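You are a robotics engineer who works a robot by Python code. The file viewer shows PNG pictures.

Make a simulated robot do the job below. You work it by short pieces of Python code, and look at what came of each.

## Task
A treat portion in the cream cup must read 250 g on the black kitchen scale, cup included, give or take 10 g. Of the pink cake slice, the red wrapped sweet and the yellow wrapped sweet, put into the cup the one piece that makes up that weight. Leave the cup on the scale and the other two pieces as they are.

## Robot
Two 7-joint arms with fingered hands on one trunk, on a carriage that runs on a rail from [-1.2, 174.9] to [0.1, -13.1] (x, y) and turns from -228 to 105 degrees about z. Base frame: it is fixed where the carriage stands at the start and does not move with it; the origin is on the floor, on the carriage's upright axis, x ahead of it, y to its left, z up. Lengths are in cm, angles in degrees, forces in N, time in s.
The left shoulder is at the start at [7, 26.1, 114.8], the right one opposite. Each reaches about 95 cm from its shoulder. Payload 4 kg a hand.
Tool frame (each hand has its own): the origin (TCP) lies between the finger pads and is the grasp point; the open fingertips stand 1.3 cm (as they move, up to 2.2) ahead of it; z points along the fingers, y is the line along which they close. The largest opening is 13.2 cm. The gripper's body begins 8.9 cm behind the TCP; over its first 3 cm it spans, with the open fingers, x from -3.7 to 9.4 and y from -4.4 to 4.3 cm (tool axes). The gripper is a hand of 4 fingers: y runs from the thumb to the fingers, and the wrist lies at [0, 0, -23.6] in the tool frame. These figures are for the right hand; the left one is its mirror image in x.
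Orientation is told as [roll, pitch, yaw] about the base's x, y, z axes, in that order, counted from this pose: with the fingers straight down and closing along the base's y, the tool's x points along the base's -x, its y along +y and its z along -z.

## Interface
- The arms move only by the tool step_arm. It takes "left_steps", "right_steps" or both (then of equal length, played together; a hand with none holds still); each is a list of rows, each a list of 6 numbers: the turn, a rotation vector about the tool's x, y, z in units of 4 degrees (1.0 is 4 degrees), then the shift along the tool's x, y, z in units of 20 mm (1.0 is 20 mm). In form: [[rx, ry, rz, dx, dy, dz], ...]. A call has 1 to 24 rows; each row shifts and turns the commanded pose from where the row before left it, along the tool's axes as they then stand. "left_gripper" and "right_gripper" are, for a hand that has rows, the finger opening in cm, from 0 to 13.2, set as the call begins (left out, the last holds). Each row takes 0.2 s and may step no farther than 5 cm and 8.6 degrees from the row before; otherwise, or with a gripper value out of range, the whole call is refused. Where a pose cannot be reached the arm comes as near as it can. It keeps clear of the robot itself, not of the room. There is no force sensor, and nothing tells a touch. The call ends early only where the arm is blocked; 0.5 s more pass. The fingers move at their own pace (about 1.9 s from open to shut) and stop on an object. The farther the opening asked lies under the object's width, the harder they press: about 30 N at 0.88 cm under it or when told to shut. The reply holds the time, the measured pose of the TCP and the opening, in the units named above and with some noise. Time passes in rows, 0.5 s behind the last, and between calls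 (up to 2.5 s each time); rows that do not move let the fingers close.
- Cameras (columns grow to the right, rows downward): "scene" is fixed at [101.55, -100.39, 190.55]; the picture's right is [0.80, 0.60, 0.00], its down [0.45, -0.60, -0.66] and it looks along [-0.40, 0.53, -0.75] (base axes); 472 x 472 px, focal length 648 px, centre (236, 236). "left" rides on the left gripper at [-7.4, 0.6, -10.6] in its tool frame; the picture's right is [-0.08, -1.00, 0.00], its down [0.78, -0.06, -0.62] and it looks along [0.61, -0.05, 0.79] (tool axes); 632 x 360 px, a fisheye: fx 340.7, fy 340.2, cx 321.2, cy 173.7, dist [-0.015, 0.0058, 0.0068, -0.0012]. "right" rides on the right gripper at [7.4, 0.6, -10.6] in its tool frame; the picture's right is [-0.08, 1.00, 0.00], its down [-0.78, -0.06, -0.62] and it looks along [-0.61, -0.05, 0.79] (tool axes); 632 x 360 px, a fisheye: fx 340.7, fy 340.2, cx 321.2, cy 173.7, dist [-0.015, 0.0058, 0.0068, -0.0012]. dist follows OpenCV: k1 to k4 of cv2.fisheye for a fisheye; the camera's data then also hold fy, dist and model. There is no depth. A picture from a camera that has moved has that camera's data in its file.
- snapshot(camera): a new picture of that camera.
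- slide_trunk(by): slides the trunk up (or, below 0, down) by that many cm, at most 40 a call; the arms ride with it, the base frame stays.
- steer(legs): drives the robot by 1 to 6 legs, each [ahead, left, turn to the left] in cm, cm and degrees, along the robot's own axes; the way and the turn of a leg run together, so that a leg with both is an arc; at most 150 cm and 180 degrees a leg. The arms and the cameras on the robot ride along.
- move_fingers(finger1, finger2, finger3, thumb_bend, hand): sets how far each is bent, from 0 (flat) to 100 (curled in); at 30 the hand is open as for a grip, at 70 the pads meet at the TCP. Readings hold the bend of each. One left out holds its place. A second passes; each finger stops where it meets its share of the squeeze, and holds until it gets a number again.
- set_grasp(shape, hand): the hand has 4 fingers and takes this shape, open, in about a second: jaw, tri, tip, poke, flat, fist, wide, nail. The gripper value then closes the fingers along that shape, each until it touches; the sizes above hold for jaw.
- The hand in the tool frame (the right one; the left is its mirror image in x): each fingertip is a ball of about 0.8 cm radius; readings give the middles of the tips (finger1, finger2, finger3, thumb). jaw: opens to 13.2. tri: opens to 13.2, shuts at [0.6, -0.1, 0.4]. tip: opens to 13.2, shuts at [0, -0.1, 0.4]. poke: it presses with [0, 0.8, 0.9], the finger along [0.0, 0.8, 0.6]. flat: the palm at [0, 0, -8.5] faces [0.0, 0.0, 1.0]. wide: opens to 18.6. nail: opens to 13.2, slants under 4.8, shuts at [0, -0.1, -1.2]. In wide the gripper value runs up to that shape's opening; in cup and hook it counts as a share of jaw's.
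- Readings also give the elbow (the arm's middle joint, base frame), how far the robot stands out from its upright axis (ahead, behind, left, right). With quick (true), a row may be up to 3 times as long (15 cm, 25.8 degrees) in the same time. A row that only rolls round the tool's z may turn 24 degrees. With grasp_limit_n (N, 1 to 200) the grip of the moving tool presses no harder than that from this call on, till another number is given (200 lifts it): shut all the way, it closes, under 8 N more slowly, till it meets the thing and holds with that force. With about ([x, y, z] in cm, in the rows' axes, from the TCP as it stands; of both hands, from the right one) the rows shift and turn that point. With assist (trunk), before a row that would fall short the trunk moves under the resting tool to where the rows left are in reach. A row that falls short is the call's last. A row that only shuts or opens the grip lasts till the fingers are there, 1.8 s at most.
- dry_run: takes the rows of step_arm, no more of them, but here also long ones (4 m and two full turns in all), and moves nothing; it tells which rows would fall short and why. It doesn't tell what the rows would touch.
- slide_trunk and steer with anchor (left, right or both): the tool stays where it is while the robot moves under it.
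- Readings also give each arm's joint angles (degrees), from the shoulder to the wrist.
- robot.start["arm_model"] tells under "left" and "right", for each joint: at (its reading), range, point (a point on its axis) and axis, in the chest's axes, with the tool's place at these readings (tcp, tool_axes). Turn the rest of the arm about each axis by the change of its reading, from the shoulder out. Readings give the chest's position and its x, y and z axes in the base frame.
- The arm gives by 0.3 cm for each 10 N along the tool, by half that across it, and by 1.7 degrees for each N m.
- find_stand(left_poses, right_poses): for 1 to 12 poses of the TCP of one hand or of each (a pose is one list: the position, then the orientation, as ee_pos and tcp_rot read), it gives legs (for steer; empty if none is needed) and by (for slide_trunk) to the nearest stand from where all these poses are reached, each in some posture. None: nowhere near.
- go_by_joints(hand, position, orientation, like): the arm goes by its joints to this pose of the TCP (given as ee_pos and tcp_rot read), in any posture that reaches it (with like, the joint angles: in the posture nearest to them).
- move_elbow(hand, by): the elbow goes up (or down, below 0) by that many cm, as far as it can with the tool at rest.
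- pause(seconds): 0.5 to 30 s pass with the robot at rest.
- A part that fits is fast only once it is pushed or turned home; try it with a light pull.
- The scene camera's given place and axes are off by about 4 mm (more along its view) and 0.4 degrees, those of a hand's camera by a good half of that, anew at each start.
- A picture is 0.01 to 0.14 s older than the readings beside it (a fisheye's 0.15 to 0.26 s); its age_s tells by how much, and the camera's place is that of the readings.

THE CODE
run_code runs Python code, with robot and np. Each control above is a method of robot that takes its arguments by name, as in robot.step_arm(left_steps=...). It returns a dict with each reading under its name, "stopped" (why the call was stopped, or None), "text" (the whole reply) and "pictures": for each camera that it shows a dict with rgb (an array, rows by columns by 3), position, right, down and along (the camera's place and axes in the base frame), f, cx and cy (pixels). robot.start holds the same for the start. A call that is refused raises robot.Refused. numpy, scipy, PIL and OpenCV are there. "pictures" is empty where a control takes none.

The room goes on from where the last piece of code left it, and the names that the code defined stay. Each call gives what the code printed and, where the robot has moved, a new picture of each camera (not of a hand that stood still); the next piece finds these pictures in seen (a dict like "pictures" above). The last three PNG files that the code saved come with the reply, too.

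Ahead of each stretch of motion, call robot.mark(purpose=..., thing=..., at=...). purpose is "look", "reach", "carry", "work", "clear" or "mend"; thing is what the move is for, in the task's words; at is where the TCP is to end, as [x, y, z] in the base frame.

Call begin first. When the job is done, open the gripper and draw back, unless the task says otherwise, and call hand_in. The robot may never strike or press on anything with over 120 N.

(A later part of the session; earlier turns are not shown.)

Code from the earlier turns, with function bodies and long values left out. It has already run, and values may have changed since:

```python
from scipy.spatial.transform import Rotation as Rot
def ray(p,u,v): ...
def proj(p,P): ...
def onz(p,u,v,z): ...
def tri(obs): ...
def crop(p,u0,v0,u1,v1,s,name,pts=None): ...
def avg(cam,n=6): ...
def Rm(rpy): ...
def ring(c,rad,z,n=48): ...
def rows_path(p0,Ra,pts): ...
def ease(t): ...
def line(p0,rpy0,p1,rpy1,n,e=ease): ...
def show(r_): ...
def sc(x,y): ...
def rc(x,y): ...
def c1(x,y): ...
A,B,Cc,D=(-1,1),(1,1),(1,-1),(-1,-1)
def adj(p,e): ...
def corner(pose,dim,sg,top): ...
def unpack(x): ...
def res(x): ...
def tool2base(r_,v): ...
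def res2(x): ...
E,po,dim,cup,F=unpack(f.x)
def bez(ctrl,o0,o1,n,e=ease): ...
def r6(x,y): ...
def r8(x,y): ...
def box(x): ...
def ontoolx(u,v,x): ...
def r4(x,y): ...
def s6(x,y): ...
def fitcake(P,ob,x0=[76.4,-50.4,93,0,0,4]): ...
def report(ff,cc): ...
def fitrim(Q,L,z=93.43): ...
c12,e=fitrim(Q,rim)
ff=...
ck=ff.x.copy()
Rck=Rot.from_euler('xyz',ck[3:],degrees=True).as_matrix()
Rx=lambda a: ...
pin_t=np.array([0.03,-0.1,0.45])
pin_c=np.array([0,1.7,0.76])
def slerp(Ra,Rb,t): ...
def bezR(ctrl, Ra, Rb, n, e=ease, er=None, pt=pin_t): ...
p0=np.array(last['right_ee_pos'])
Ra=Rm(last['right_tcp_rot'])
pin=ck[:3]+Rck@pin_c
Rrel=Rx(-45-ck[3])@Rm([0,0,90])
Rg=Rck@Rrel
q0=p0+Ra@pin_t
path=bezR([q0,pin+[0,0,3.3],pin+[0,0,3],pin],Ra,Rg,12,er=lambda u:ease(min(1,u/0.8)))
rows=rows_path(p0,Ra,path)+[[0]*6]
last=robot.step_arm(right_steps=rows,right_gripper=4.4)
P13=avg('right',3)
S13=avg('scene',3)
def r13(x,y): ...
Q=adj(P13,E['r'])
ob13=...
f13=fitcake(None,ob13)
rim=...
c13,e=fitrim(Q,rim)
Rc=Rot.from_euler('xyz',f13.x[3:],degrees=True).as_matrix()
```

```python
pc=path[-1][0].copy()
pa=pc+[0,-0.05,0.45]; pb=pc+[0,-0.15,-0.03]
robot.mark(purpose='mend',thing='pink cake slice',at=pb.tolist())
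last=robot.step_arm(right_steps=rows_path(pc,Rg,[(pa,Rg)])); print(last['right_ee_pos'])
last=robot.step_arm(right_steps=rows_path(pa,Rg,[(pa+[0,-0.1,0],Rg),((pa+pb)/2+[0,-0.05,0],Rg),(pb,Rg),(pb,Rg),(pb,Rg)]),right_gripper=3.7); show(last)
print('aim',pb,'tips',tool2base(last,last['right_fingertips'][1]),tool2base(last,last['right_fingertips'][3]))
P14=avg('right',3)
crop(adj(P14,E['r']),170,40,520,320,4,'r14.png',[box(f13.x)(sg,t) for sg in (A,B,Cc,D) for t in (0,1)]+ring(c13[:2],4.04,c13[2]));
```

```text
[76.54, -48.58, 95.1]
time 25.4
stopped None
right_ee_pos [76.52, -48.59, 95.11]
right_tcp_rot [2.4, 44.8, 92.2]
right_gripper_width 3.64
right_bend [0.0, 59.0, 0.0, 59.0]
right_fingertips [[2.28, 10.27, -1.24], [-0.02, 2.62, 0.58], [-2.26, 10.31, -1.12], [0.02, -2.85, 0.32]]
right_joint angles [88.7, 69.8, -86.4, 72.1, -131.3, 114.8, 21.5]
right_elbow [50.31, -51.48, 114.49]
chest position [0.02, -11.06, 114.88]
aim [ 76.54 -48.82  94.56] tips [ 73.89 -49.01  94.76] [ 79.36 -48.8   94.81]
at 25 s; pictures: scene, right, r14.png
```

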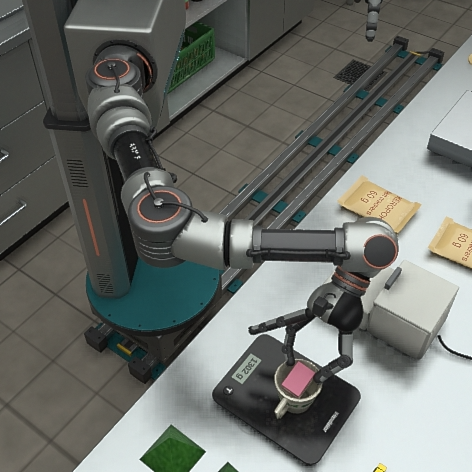

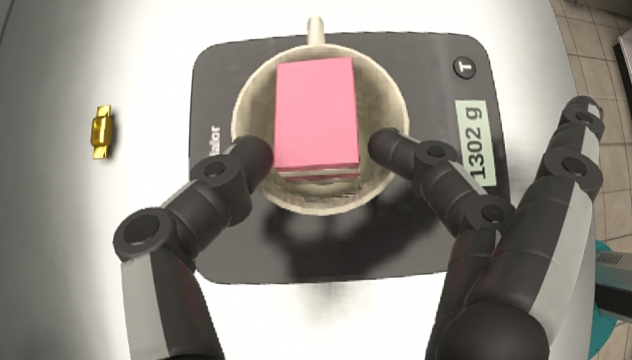

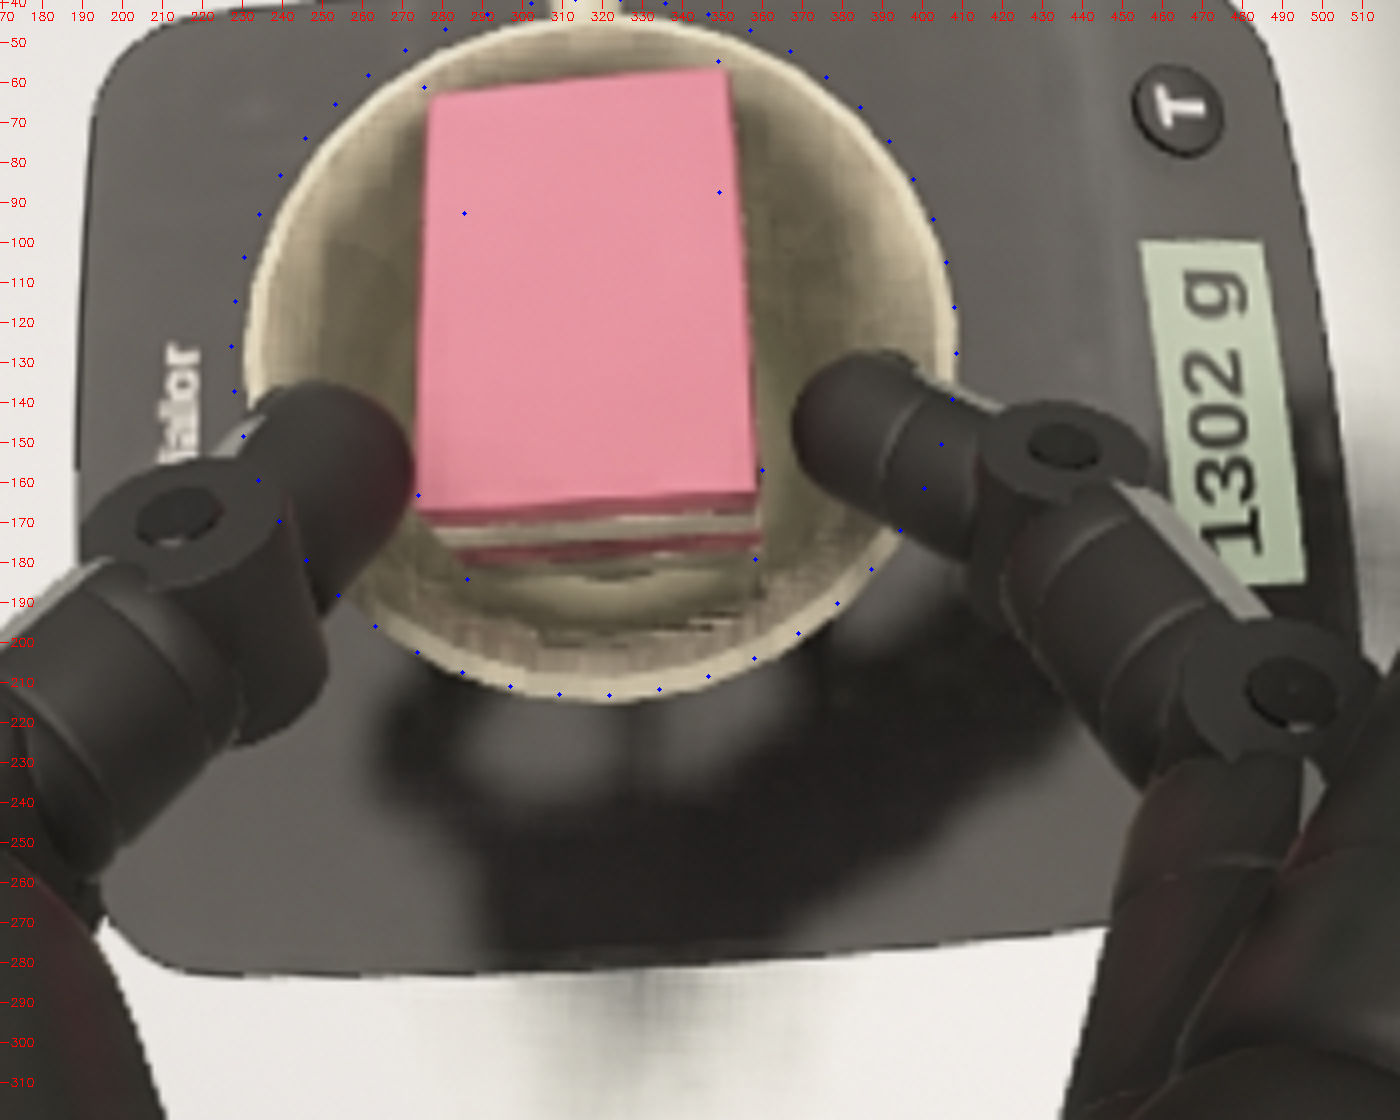

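```python
Q=adj(P14,E['r']); S14=avg('scene',3); Qs=adj(S14,E['s'])
ob14=[(Q,A,1,r13(756,490)),(Q,B,1,r13(414,510)),(Q,Cc,1,r13(429,96)),(Q,D,1,r13(726,67))]
f14=fitcake(None,ob14)
rim=[r13(*xy) for xy in [(243,360),(265,240),(325,130),(430,50),(590,12),(760,35),(870,110),(935,215),(959,330),(605,703),(480,682),(390,635),(740,672),(840,605)]]
c14,e=fitrim(Q,rim); print('rim',c14,e); report(f14,c14[:2])
Rc=Rot.from_euler('xyz',f14.x[3:],degrees=True).as_matrix()
for i in (1,3):
    X=tool2base(last,last['right_fingertips'][i]); print('tip',X,'in cake frame',Rc.T@(X-f14.x[:3]),'vs rim: r',np.hypot(*(X[:2]-c14[:2])),'dz',X[2]-c14[2])
crop(Q,215,30,420,220,6,'r14b.png',[box(f14.x)(sg,t) for sg in (A,B,Cc,D) for t in (0,1)])
crop(Qs,265,340,345,425,13,'s14b.png',[box(f14.x)(sg,t) for sg in (A,B,Cc,D) for t in (0,1)]);
crop(adj(S13,E['s']),265,340,345,425,13,'s13b.png',[box(f13.x)(sg,t) for sg in (A,B,Cc,D) for t in (0,1)]);
```

```text
rim [ 76.42 -50.46  93.47] 0.08797013263817499
cake [ 76.48 -50.51  93.22  11.47   5.43  -0.18] res 0.2943074866363986
A [(np.float64(92.54), np.float64(3.15)), (np.float64(95.21), np.float64(2.55))]
B [(np.float64(92.23), np.float64(3.13)), (np.float64(94.89), np.float64(2.84))]
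C [(np.float64(91.24), np.float64(2.7)), (np.float64(93.91), np.float64(3.29))]
D [(np.float64(91.55), np.float64(2.83)), (np.float64(94.22), np.float64(3.15))]
tip [ 73.89 -49.01  94.76] in cake frame [-2.72  1.72  0.96] vs rim: r 2.9137042999847904 dz 1.294373629422978
tip [ 79.36 -48.8   94.81] in cake frame [2.72 2.05 1.48] vs rim: r 3.382918585525264 dz 1.3443514122830038
at 25 s; pictures: r14b.png, s14b.png, s13b.png
```

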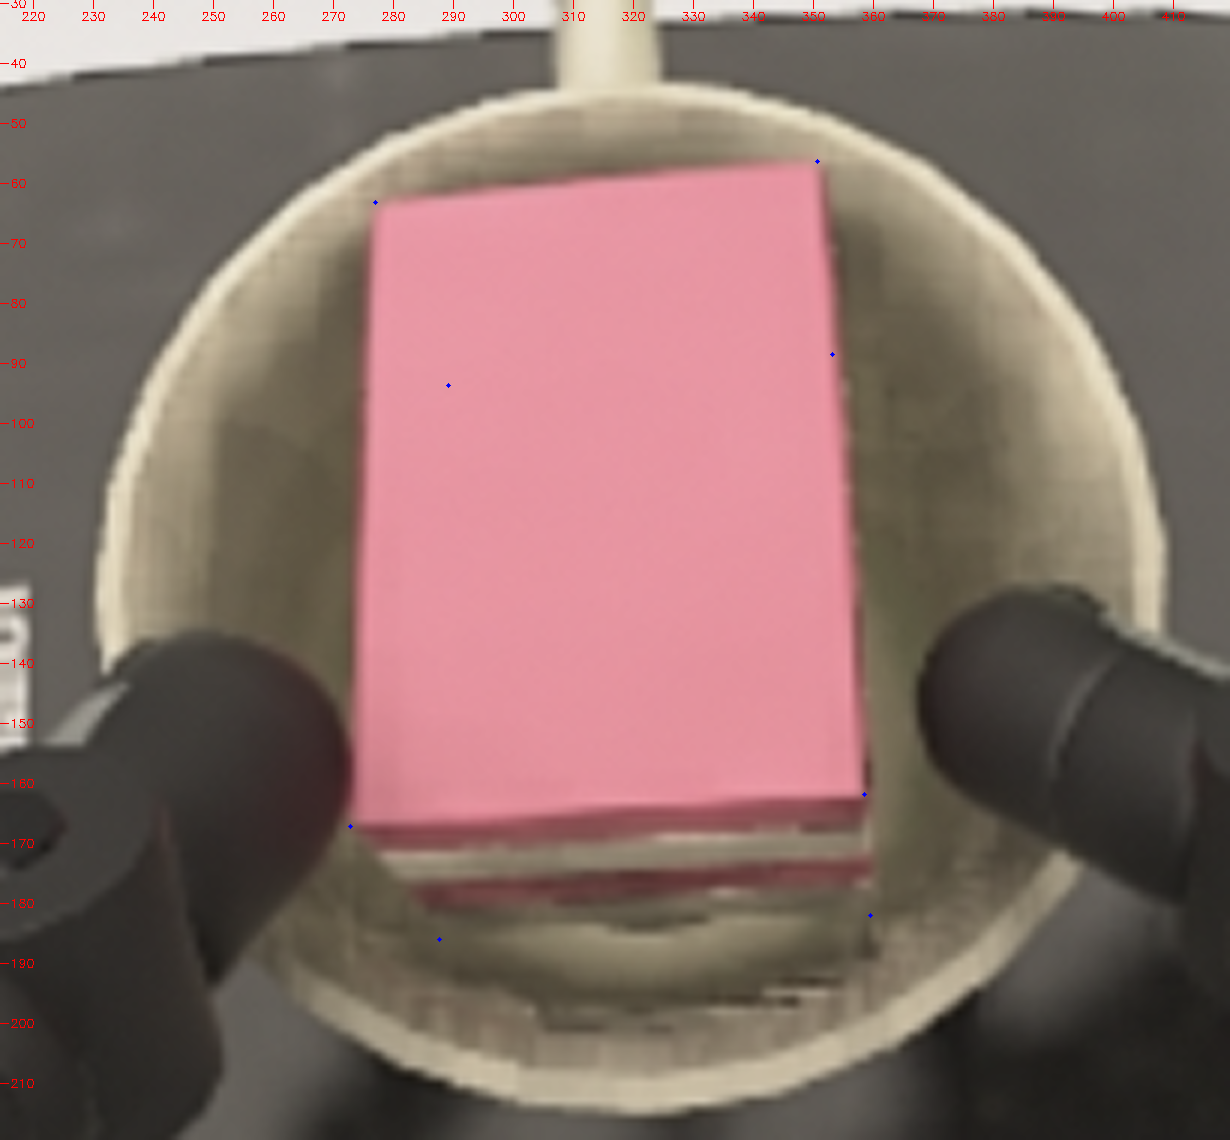

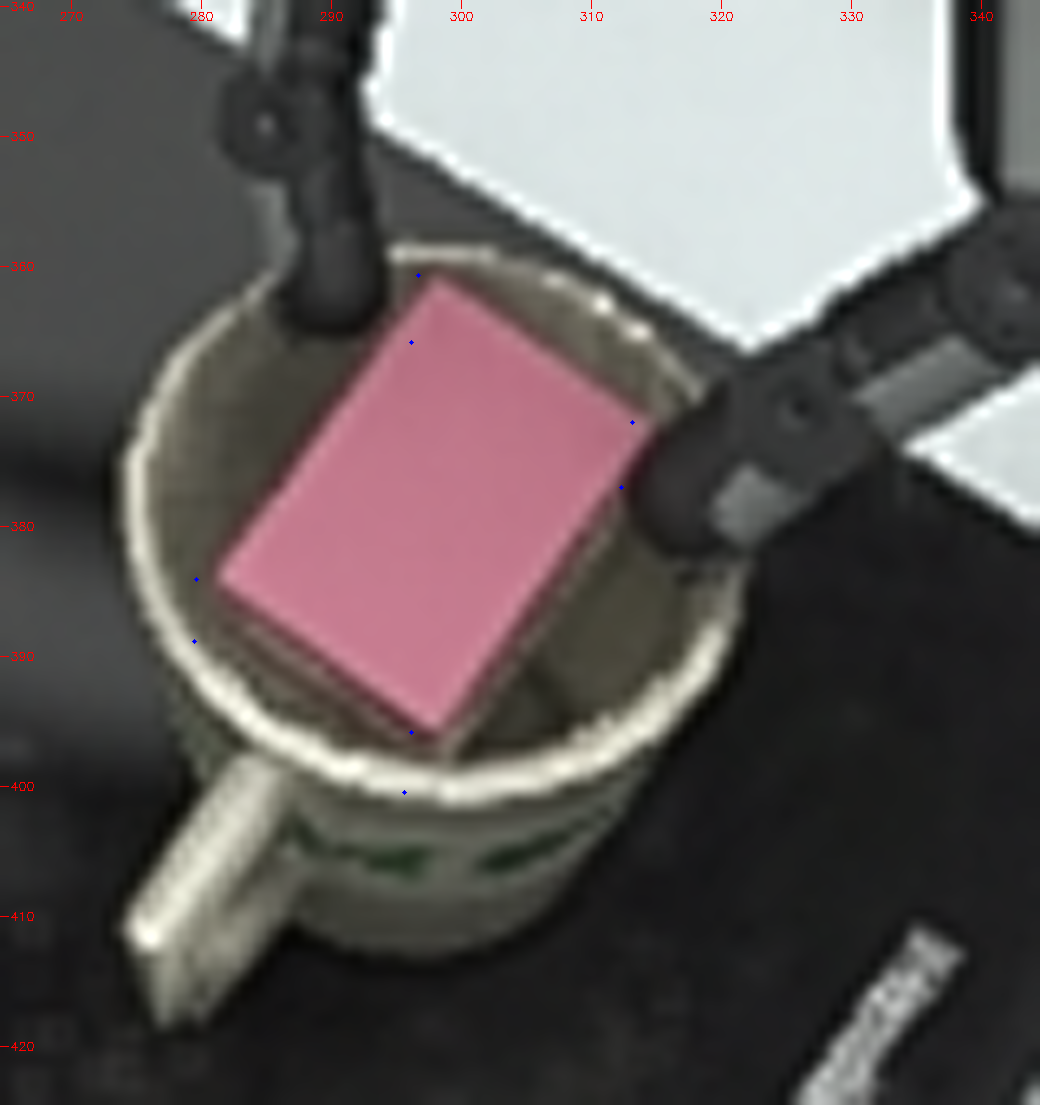

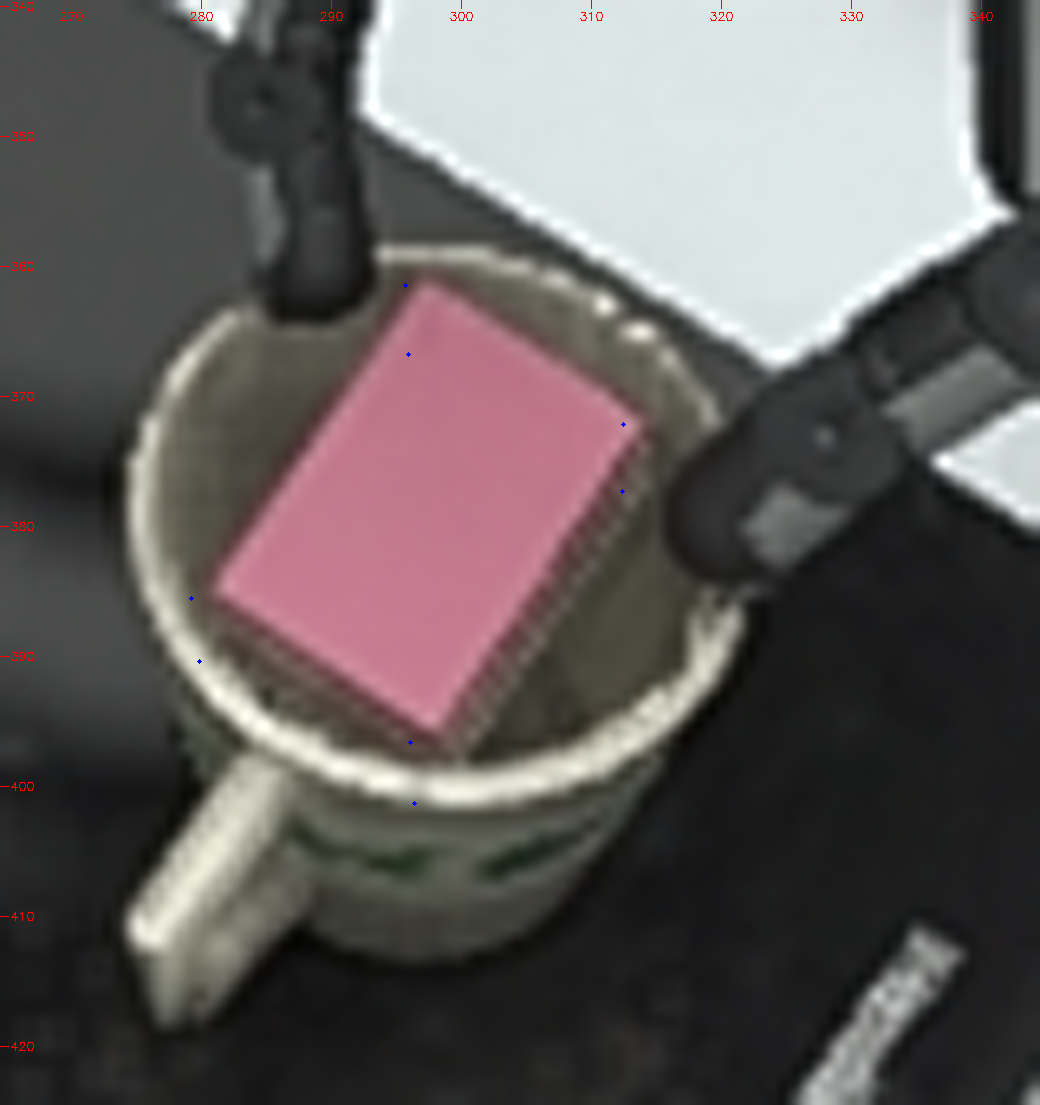

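```python
pa=pb+[0.05,-0.05,0.55]; pd=pb+[0.07,-0.12,0.08]
robot.mark(purpose='mend',thing='pink cake slice',at=pd.tolist())
last=robot.step_arm(right_steps=rows_path(pb,Rg,[(pa,Rg),(pa,Rg),((pa+pd)/2,Rg),(pd,Rg),(pd,Rg),(pd,Rg)]),right_gripper=4.1); show(last)
print('aim',pd,'tips',tool2base(last,last['right_fingertips'][1]),tool2base(last,last['right_fingertips'][3]))
P15=avg('right',3)
crop(adj(P15,E['r']),170,40,520,320,4,'r15.png',[box(f14.x)(sg,t) for sg in (A,B,Cc,D) for t in (0,1)]+ring(c14[:2],4.04,c14[2]));
```

```text
time 27.1
stopped None
right_ee_pos [76.62, -48.69, 95.04]
right_tcp_rot [2.4, 44.8, 92.2]
right_gripper_width 4.12
right_bend [0.0, 58.0, 0.0, 57.0]
right_fingertips [[2.28, 10.27, -1.24], [0.06, 2.91, 0.58], [-2.26, 10.31, -1.12], [0.01, -3.21, 0.34]]
right_joint angles [88.6, 69.9, -86.3, 72.0, -131.4, 114.6, 21.3]
right_elbow [49.77, -51.42, 114.81]
chest position [0.04, -11.07, 114.87]
aim [ 76.61 -48.94  94.64] tips [ 73.7  -49.17  94.76] [ 79.82 -48.91  94.71]
at 27 s; pictures: scene, right, r15.png
```

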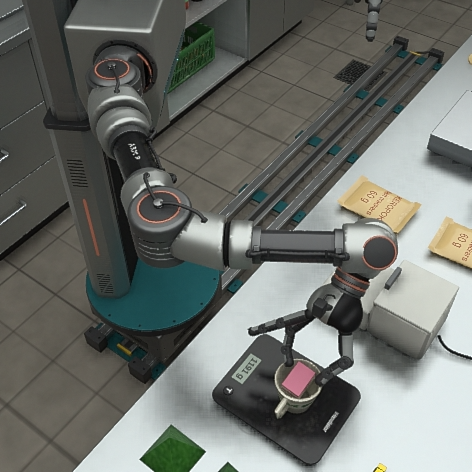

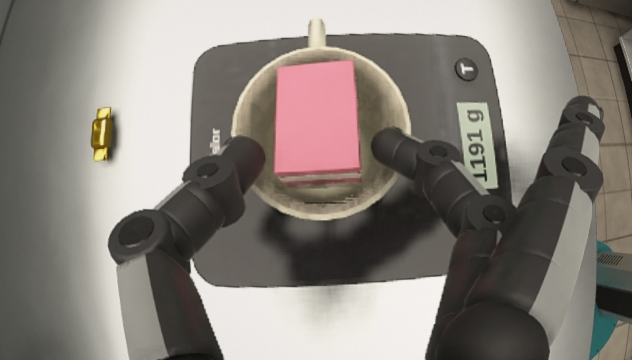

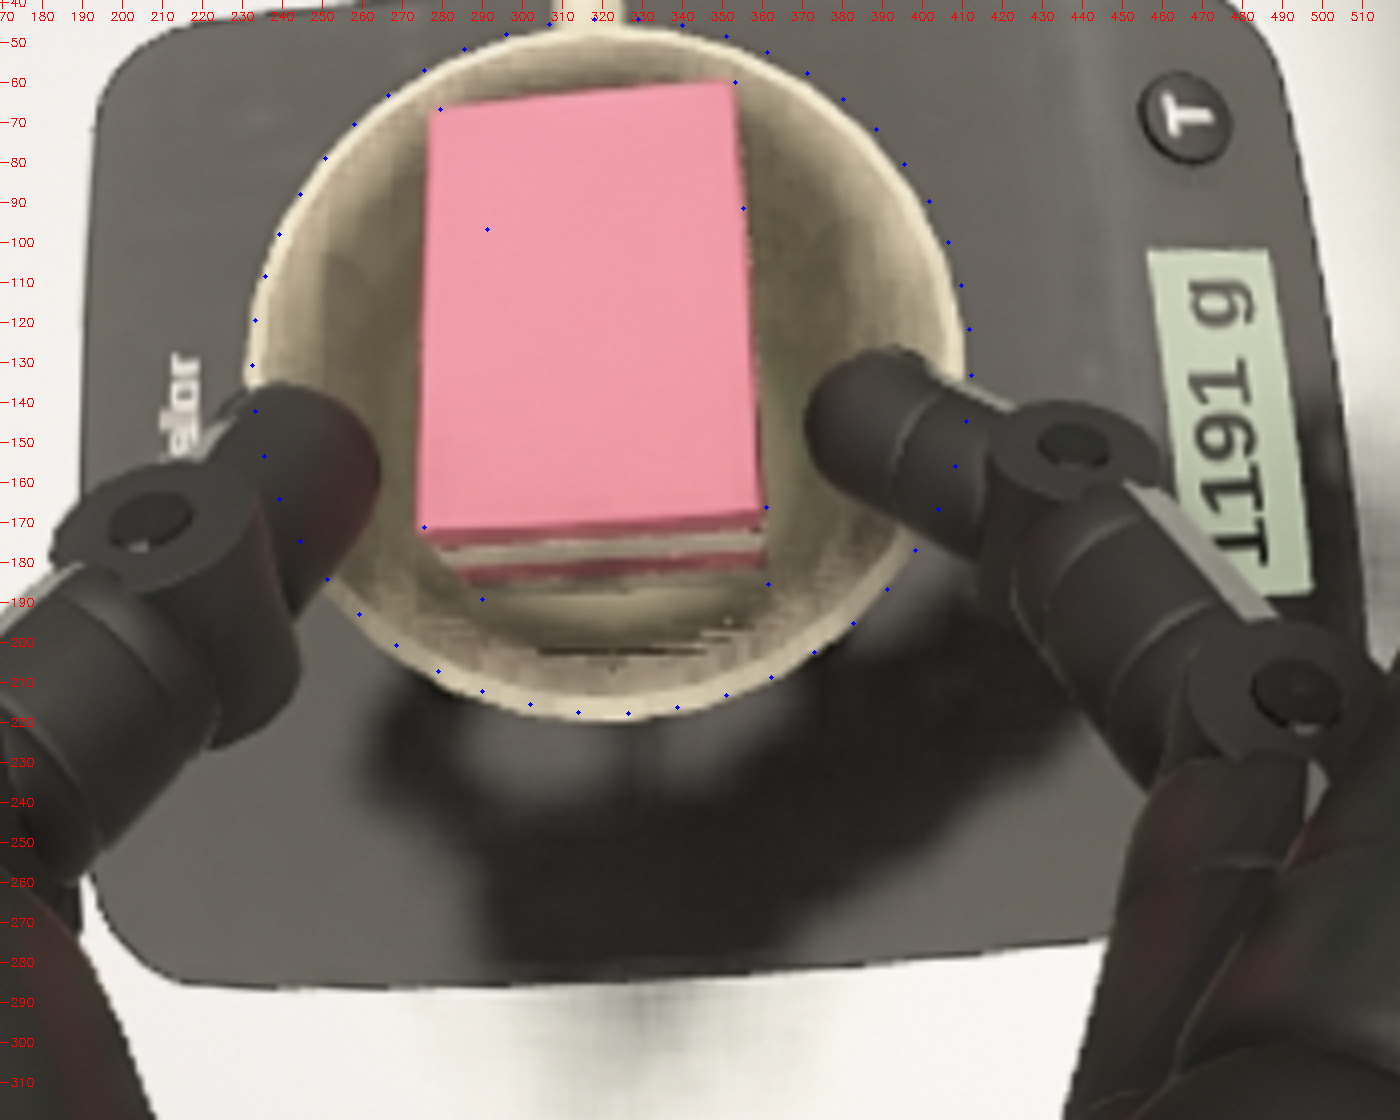

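```python
S15=avg('scene',8); Qs=adj(S15,E['s']); Q=adj(P15,E['r'])
ob15=[(Q,A,1,r13(761,511)),(Q,B,1,r13(415,532)),(Q,Cc,1,r13(429,109)),(Q,D,1,r13(732,79))]
f15=fitcake(None,ob15)
rim=[r13(*xy) for xy in [(245,370),(268,250),(328,140),(433,62),(595,25),(765,48),(875,122),(940,230),(964,345),(610,722),(485,700),(395,652),(745,690),(845,622)]]
c15,e=fitrim(Q,rim); print('rim',c15,e); report(f15,c15[:2])
Rc=Rot.from_euler('xyz',f15.x[3:],degrees=True).as_matrix()
def ballpts(p,c,rad,n=16):
    dv=c-p['position']; dv/=np.linalg.norm(dv); e1=np.cross(dv,[0.1,0.2,1]); e1/=np.linalg.norm(e1); e2=np.cross(dv,e1)
    return [c+rad*(np.cos(a)*e1+np.sin(a)*e2) for a in np.linspace(0,6.283,n,endpoint=False)]
pts=[box(f15.x)(sg,1) for sg in (A,B,Cc,D)]+ring(c15[:2],4.04,c15[2],32); pts2=list(pts)
for i,rad in ((1,.8),(3,.95)):
    X=tool2base(last,last['right_fingertips'][i]); print('tip',X,'in cake frame',Rc.T@(X-f15.x[:3]),'vs rim: r',np.hypot(*(X[:2]-c15[:2])),'dz',X[2]-c15[2])
    pts+=ballpts(Qs,X,rad); pts2+=ballpts(Q,X,rad)
def gam(p,g=0.55):
    q=dict(p); q['rgb']=(255*(p['rgb']/255.)**g).astype(np.uint8); return q
crop(gam(Qs),268,340,345,408,17,'s15b.png',pts)
crop(gam(Q),195,110,445,230,7,'r15b.png',pts2);
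```

```text
rim [ 76.48 -50.43  93.58] 0.10153067778718405
cake [ 76.54 -50.43  93.46  11.64   5.92  -0.03] res 0.5071494139207289
A [(np.float64(92.8), np.float64(3.19)), (np.float64(95.46), np.float64(2.57))]
B [(np.float64(92.46), np.float64(3.16)), (np.float64(95.12), np.float64(2.88))]
C [(np.float64(91.46), np.float64(2.65)), (np.float64(94.12), np.float64(3.26))]
D [(np.float64(91.8), np.float64(2.81)), (np.float64(94.46), np.float64(3.11))]
tip [ 73.7  -49.17  94.76] in cake frame [-2.95  1.44  0.72] vs rim: r 3.049725842402393 dz 1.180823871496571
tip [ 79.82 -48.91  94.71] in cake frame [3.14 1.81 1.24] vs rim: r 3.6715822725434064 dz 1.1338916790122653
at 27 s; pictures: s15b.png, r15b.png
```

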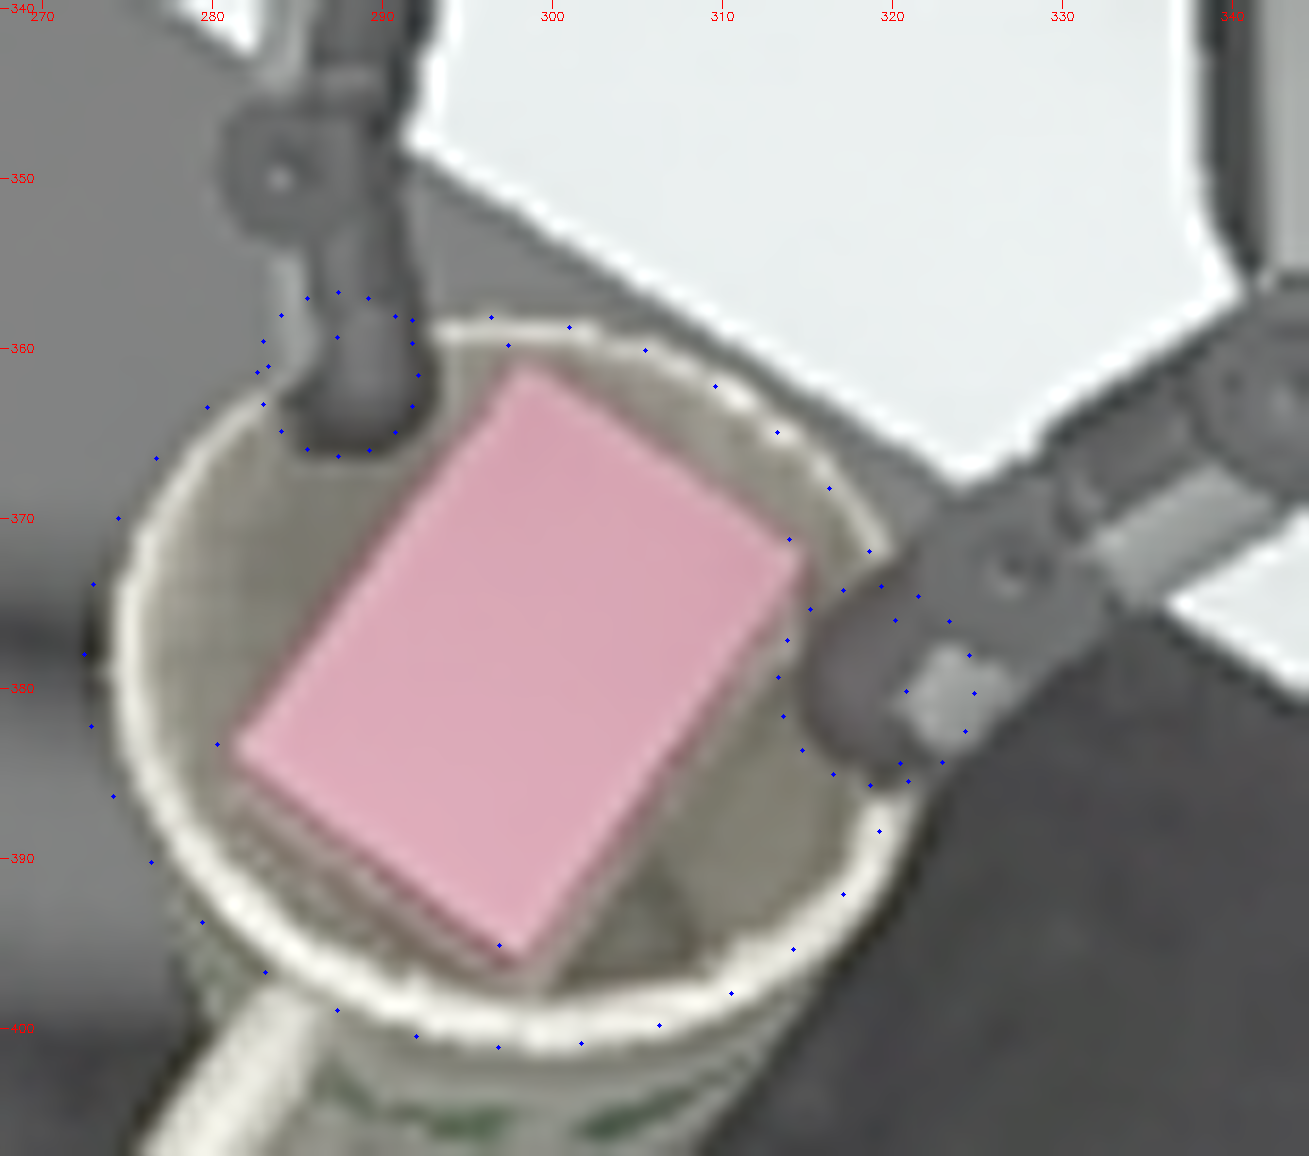

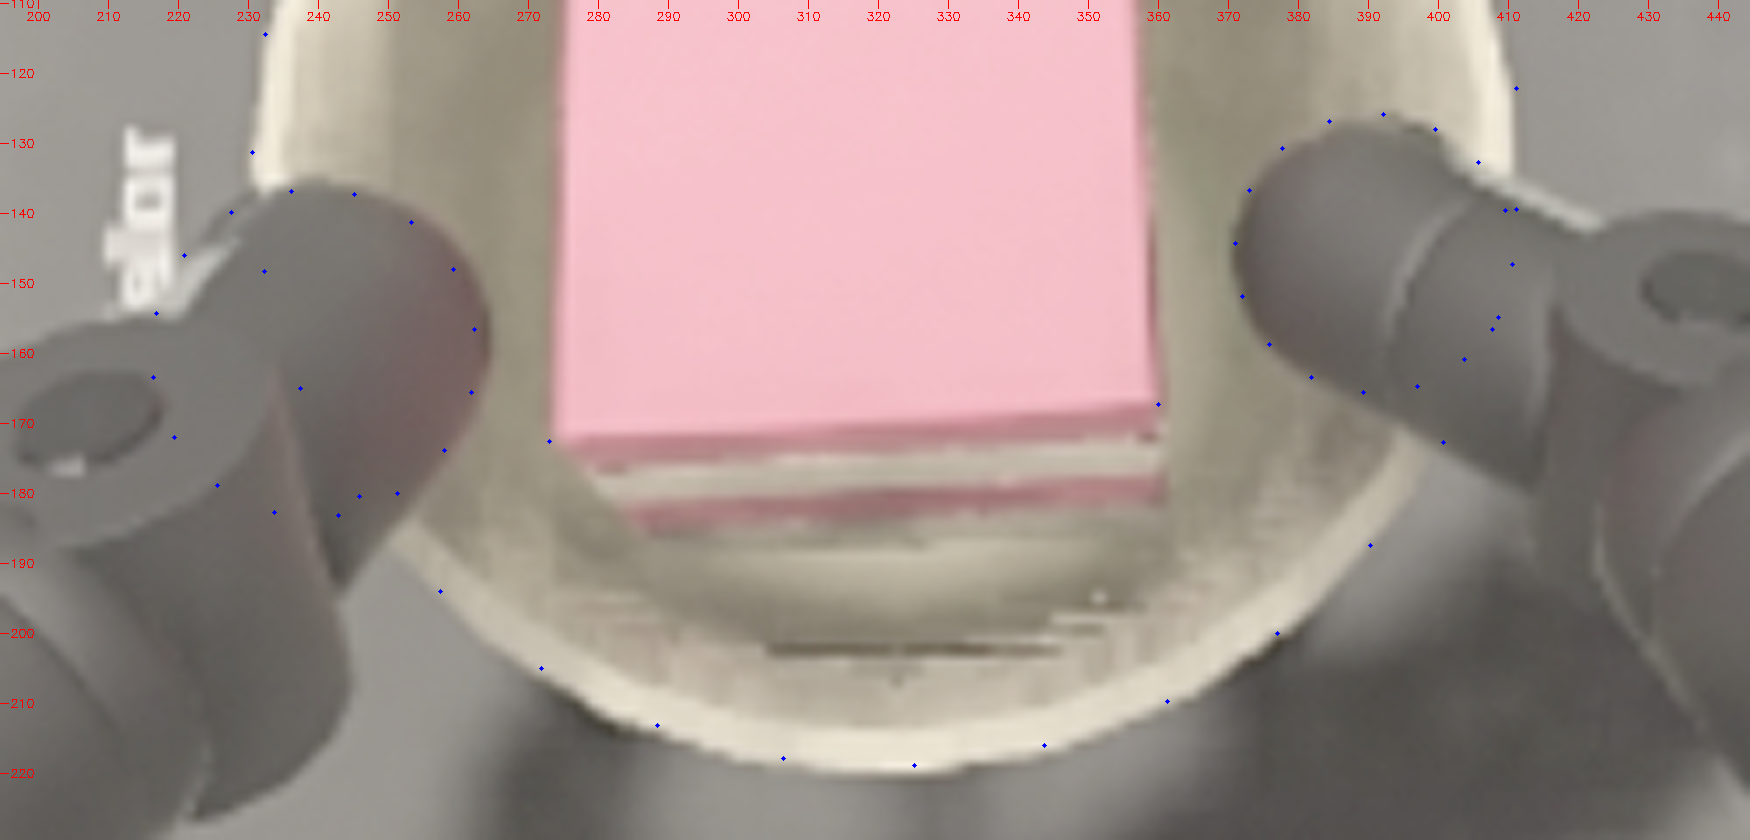

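```python
pe=pd+[-0.05,0,0.3]
robot.mark(purpose='mend',thing='pink cake slice',at=pe.tolist())
last=robot.step_arm(right_steps=rows_path(pd,Rg,[(pe,Rg)])); print(last['right_ee_pos'])
last=robot.step_arm(right_steps=[[0]*6],right_gripper=0,grasp_limit_n=2.5); show(last)
print('aim',pe,'tips',tool2base(last,last['right_fingertips'][1]),tool2base(last,last['right_fingertips'][3]))
P16=avg('right',3)
crop(gam(adj(P16,E['r']),0.8),170,40,520,320,4,'r16.png',[box(f15.x)(sg,t) for sg in (A,B,Cc,D) for t in (0,1)]+ring(c15[:2],4.04,c15[2]));
```

```text
[76.64, -48.66, 95.14]
time 29.5
stopped None
right_ee_pos [76.62, -48.63, 95.17]
right_tcp_rot [2.9, 44.8, 92.6]
right_gripper_width 3.07
right_bend [8.0, 60.0, 9.0, 60.0]
right_fingertips [[2.31, 9.57, -0.67], [0.05, 2.42, 0.5], [-2.28, 9.51, -0.73], [0.01, -2.52, 0.4]]
right_joint angles [88.8, 70.0, -86.3, 72.2, -131.3, 114.9, 21.0]
right_elbow [50.41, -51.48, 114.86]
chest position [-0.05, -11.09, 114.95]
aim [ 76.56 -48.94  94.94] tips [ 74.19 -49.04  94.94] [ 79.13 -48.89  94.8 ]
at 29 s; pictures: scene, right, r16.png
```

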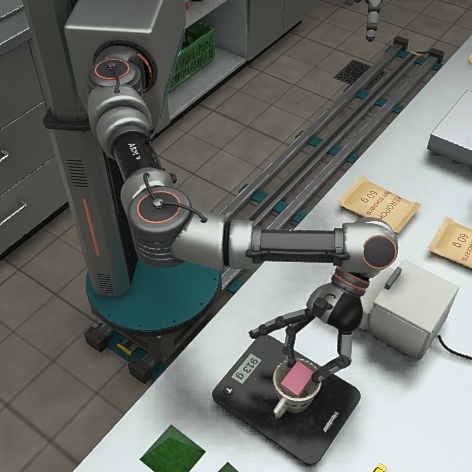

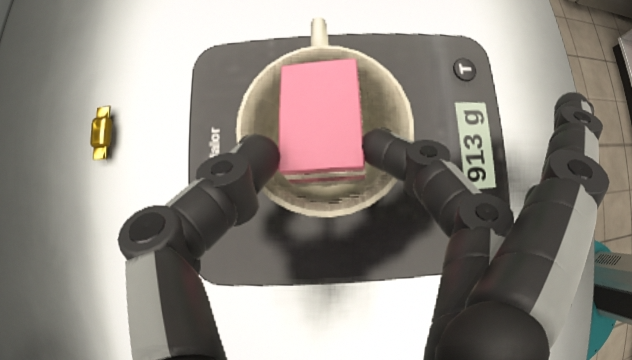

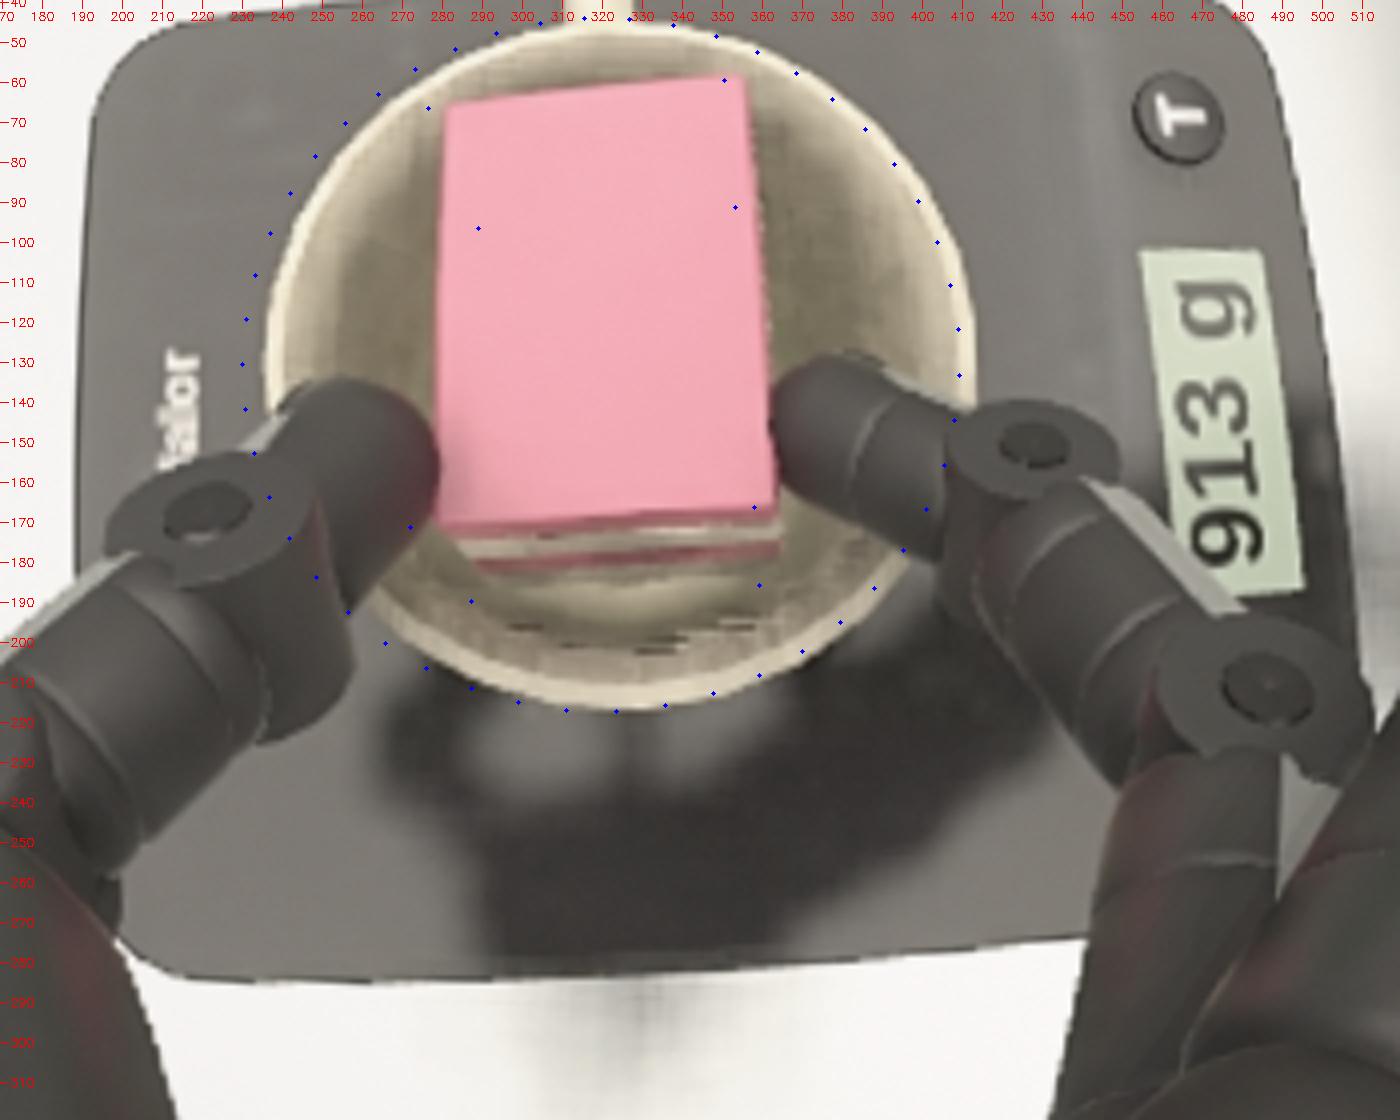

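```python
pl=pe+[0.0,0.05,1.5]
robot.mark(purpose='mend',thing='pink cake slice',at=pl.tolist())
pts=[(pe,Rg),(pe+[0,0,0.1],Rg)]+[(pe+(pl-pe)*u,Rg) for u in (0.2,0.4,0.65,0.87,1,1)]
last=robot.step_arm(right_steps=rows_path(pe,Rg,pts),right_gripper=0,grasp_limit_n=6); show(last)
print('aim',pl,'tips',tool2base(last,last['right_fingertips'][1]),tool2base(last,last['right_fingertips'][3]))
P17=avg('right',3); S17=avg('scene',4)
crop(gam(adj(P17,E['r']),0.8),170,20,520,300,4,'r17.png',ring(c15[:2],4.04,c15[2]));
crop(gam(S17,.7),225,325,365,440,9,'s17.png');
```

```text
time 31.2
stopped None
right_ee_pos [76.6, -48.66, 96.42]
right_tcp_rot [3.4, 44.7, 93.0]
right_gripper_width 3.13
right_bend [14.0, 60.0, 16.0, 61.0]
right_fingertips [[2.29, 9.08, -0.23], [0.05, 2.42, 0.5], [-2.31, 8.87, -0.14], [-0.02, -2.37, 0.28]]
right_joint angles [90.6, 69.9, -87.3, 71.9, -131.1, 115.7, 20.0]
right_elbow [49.73, -50.96, 115.41]
chest position [0.06, -11.19, 115.4]
aim [ 76.56 -48.89  96.44] tips [ 74.17 -49.07  96.2 ] [ 78.96 -48.82  96.11]
at 31 s; pictures: scene, right, r17.png, s17.png
```

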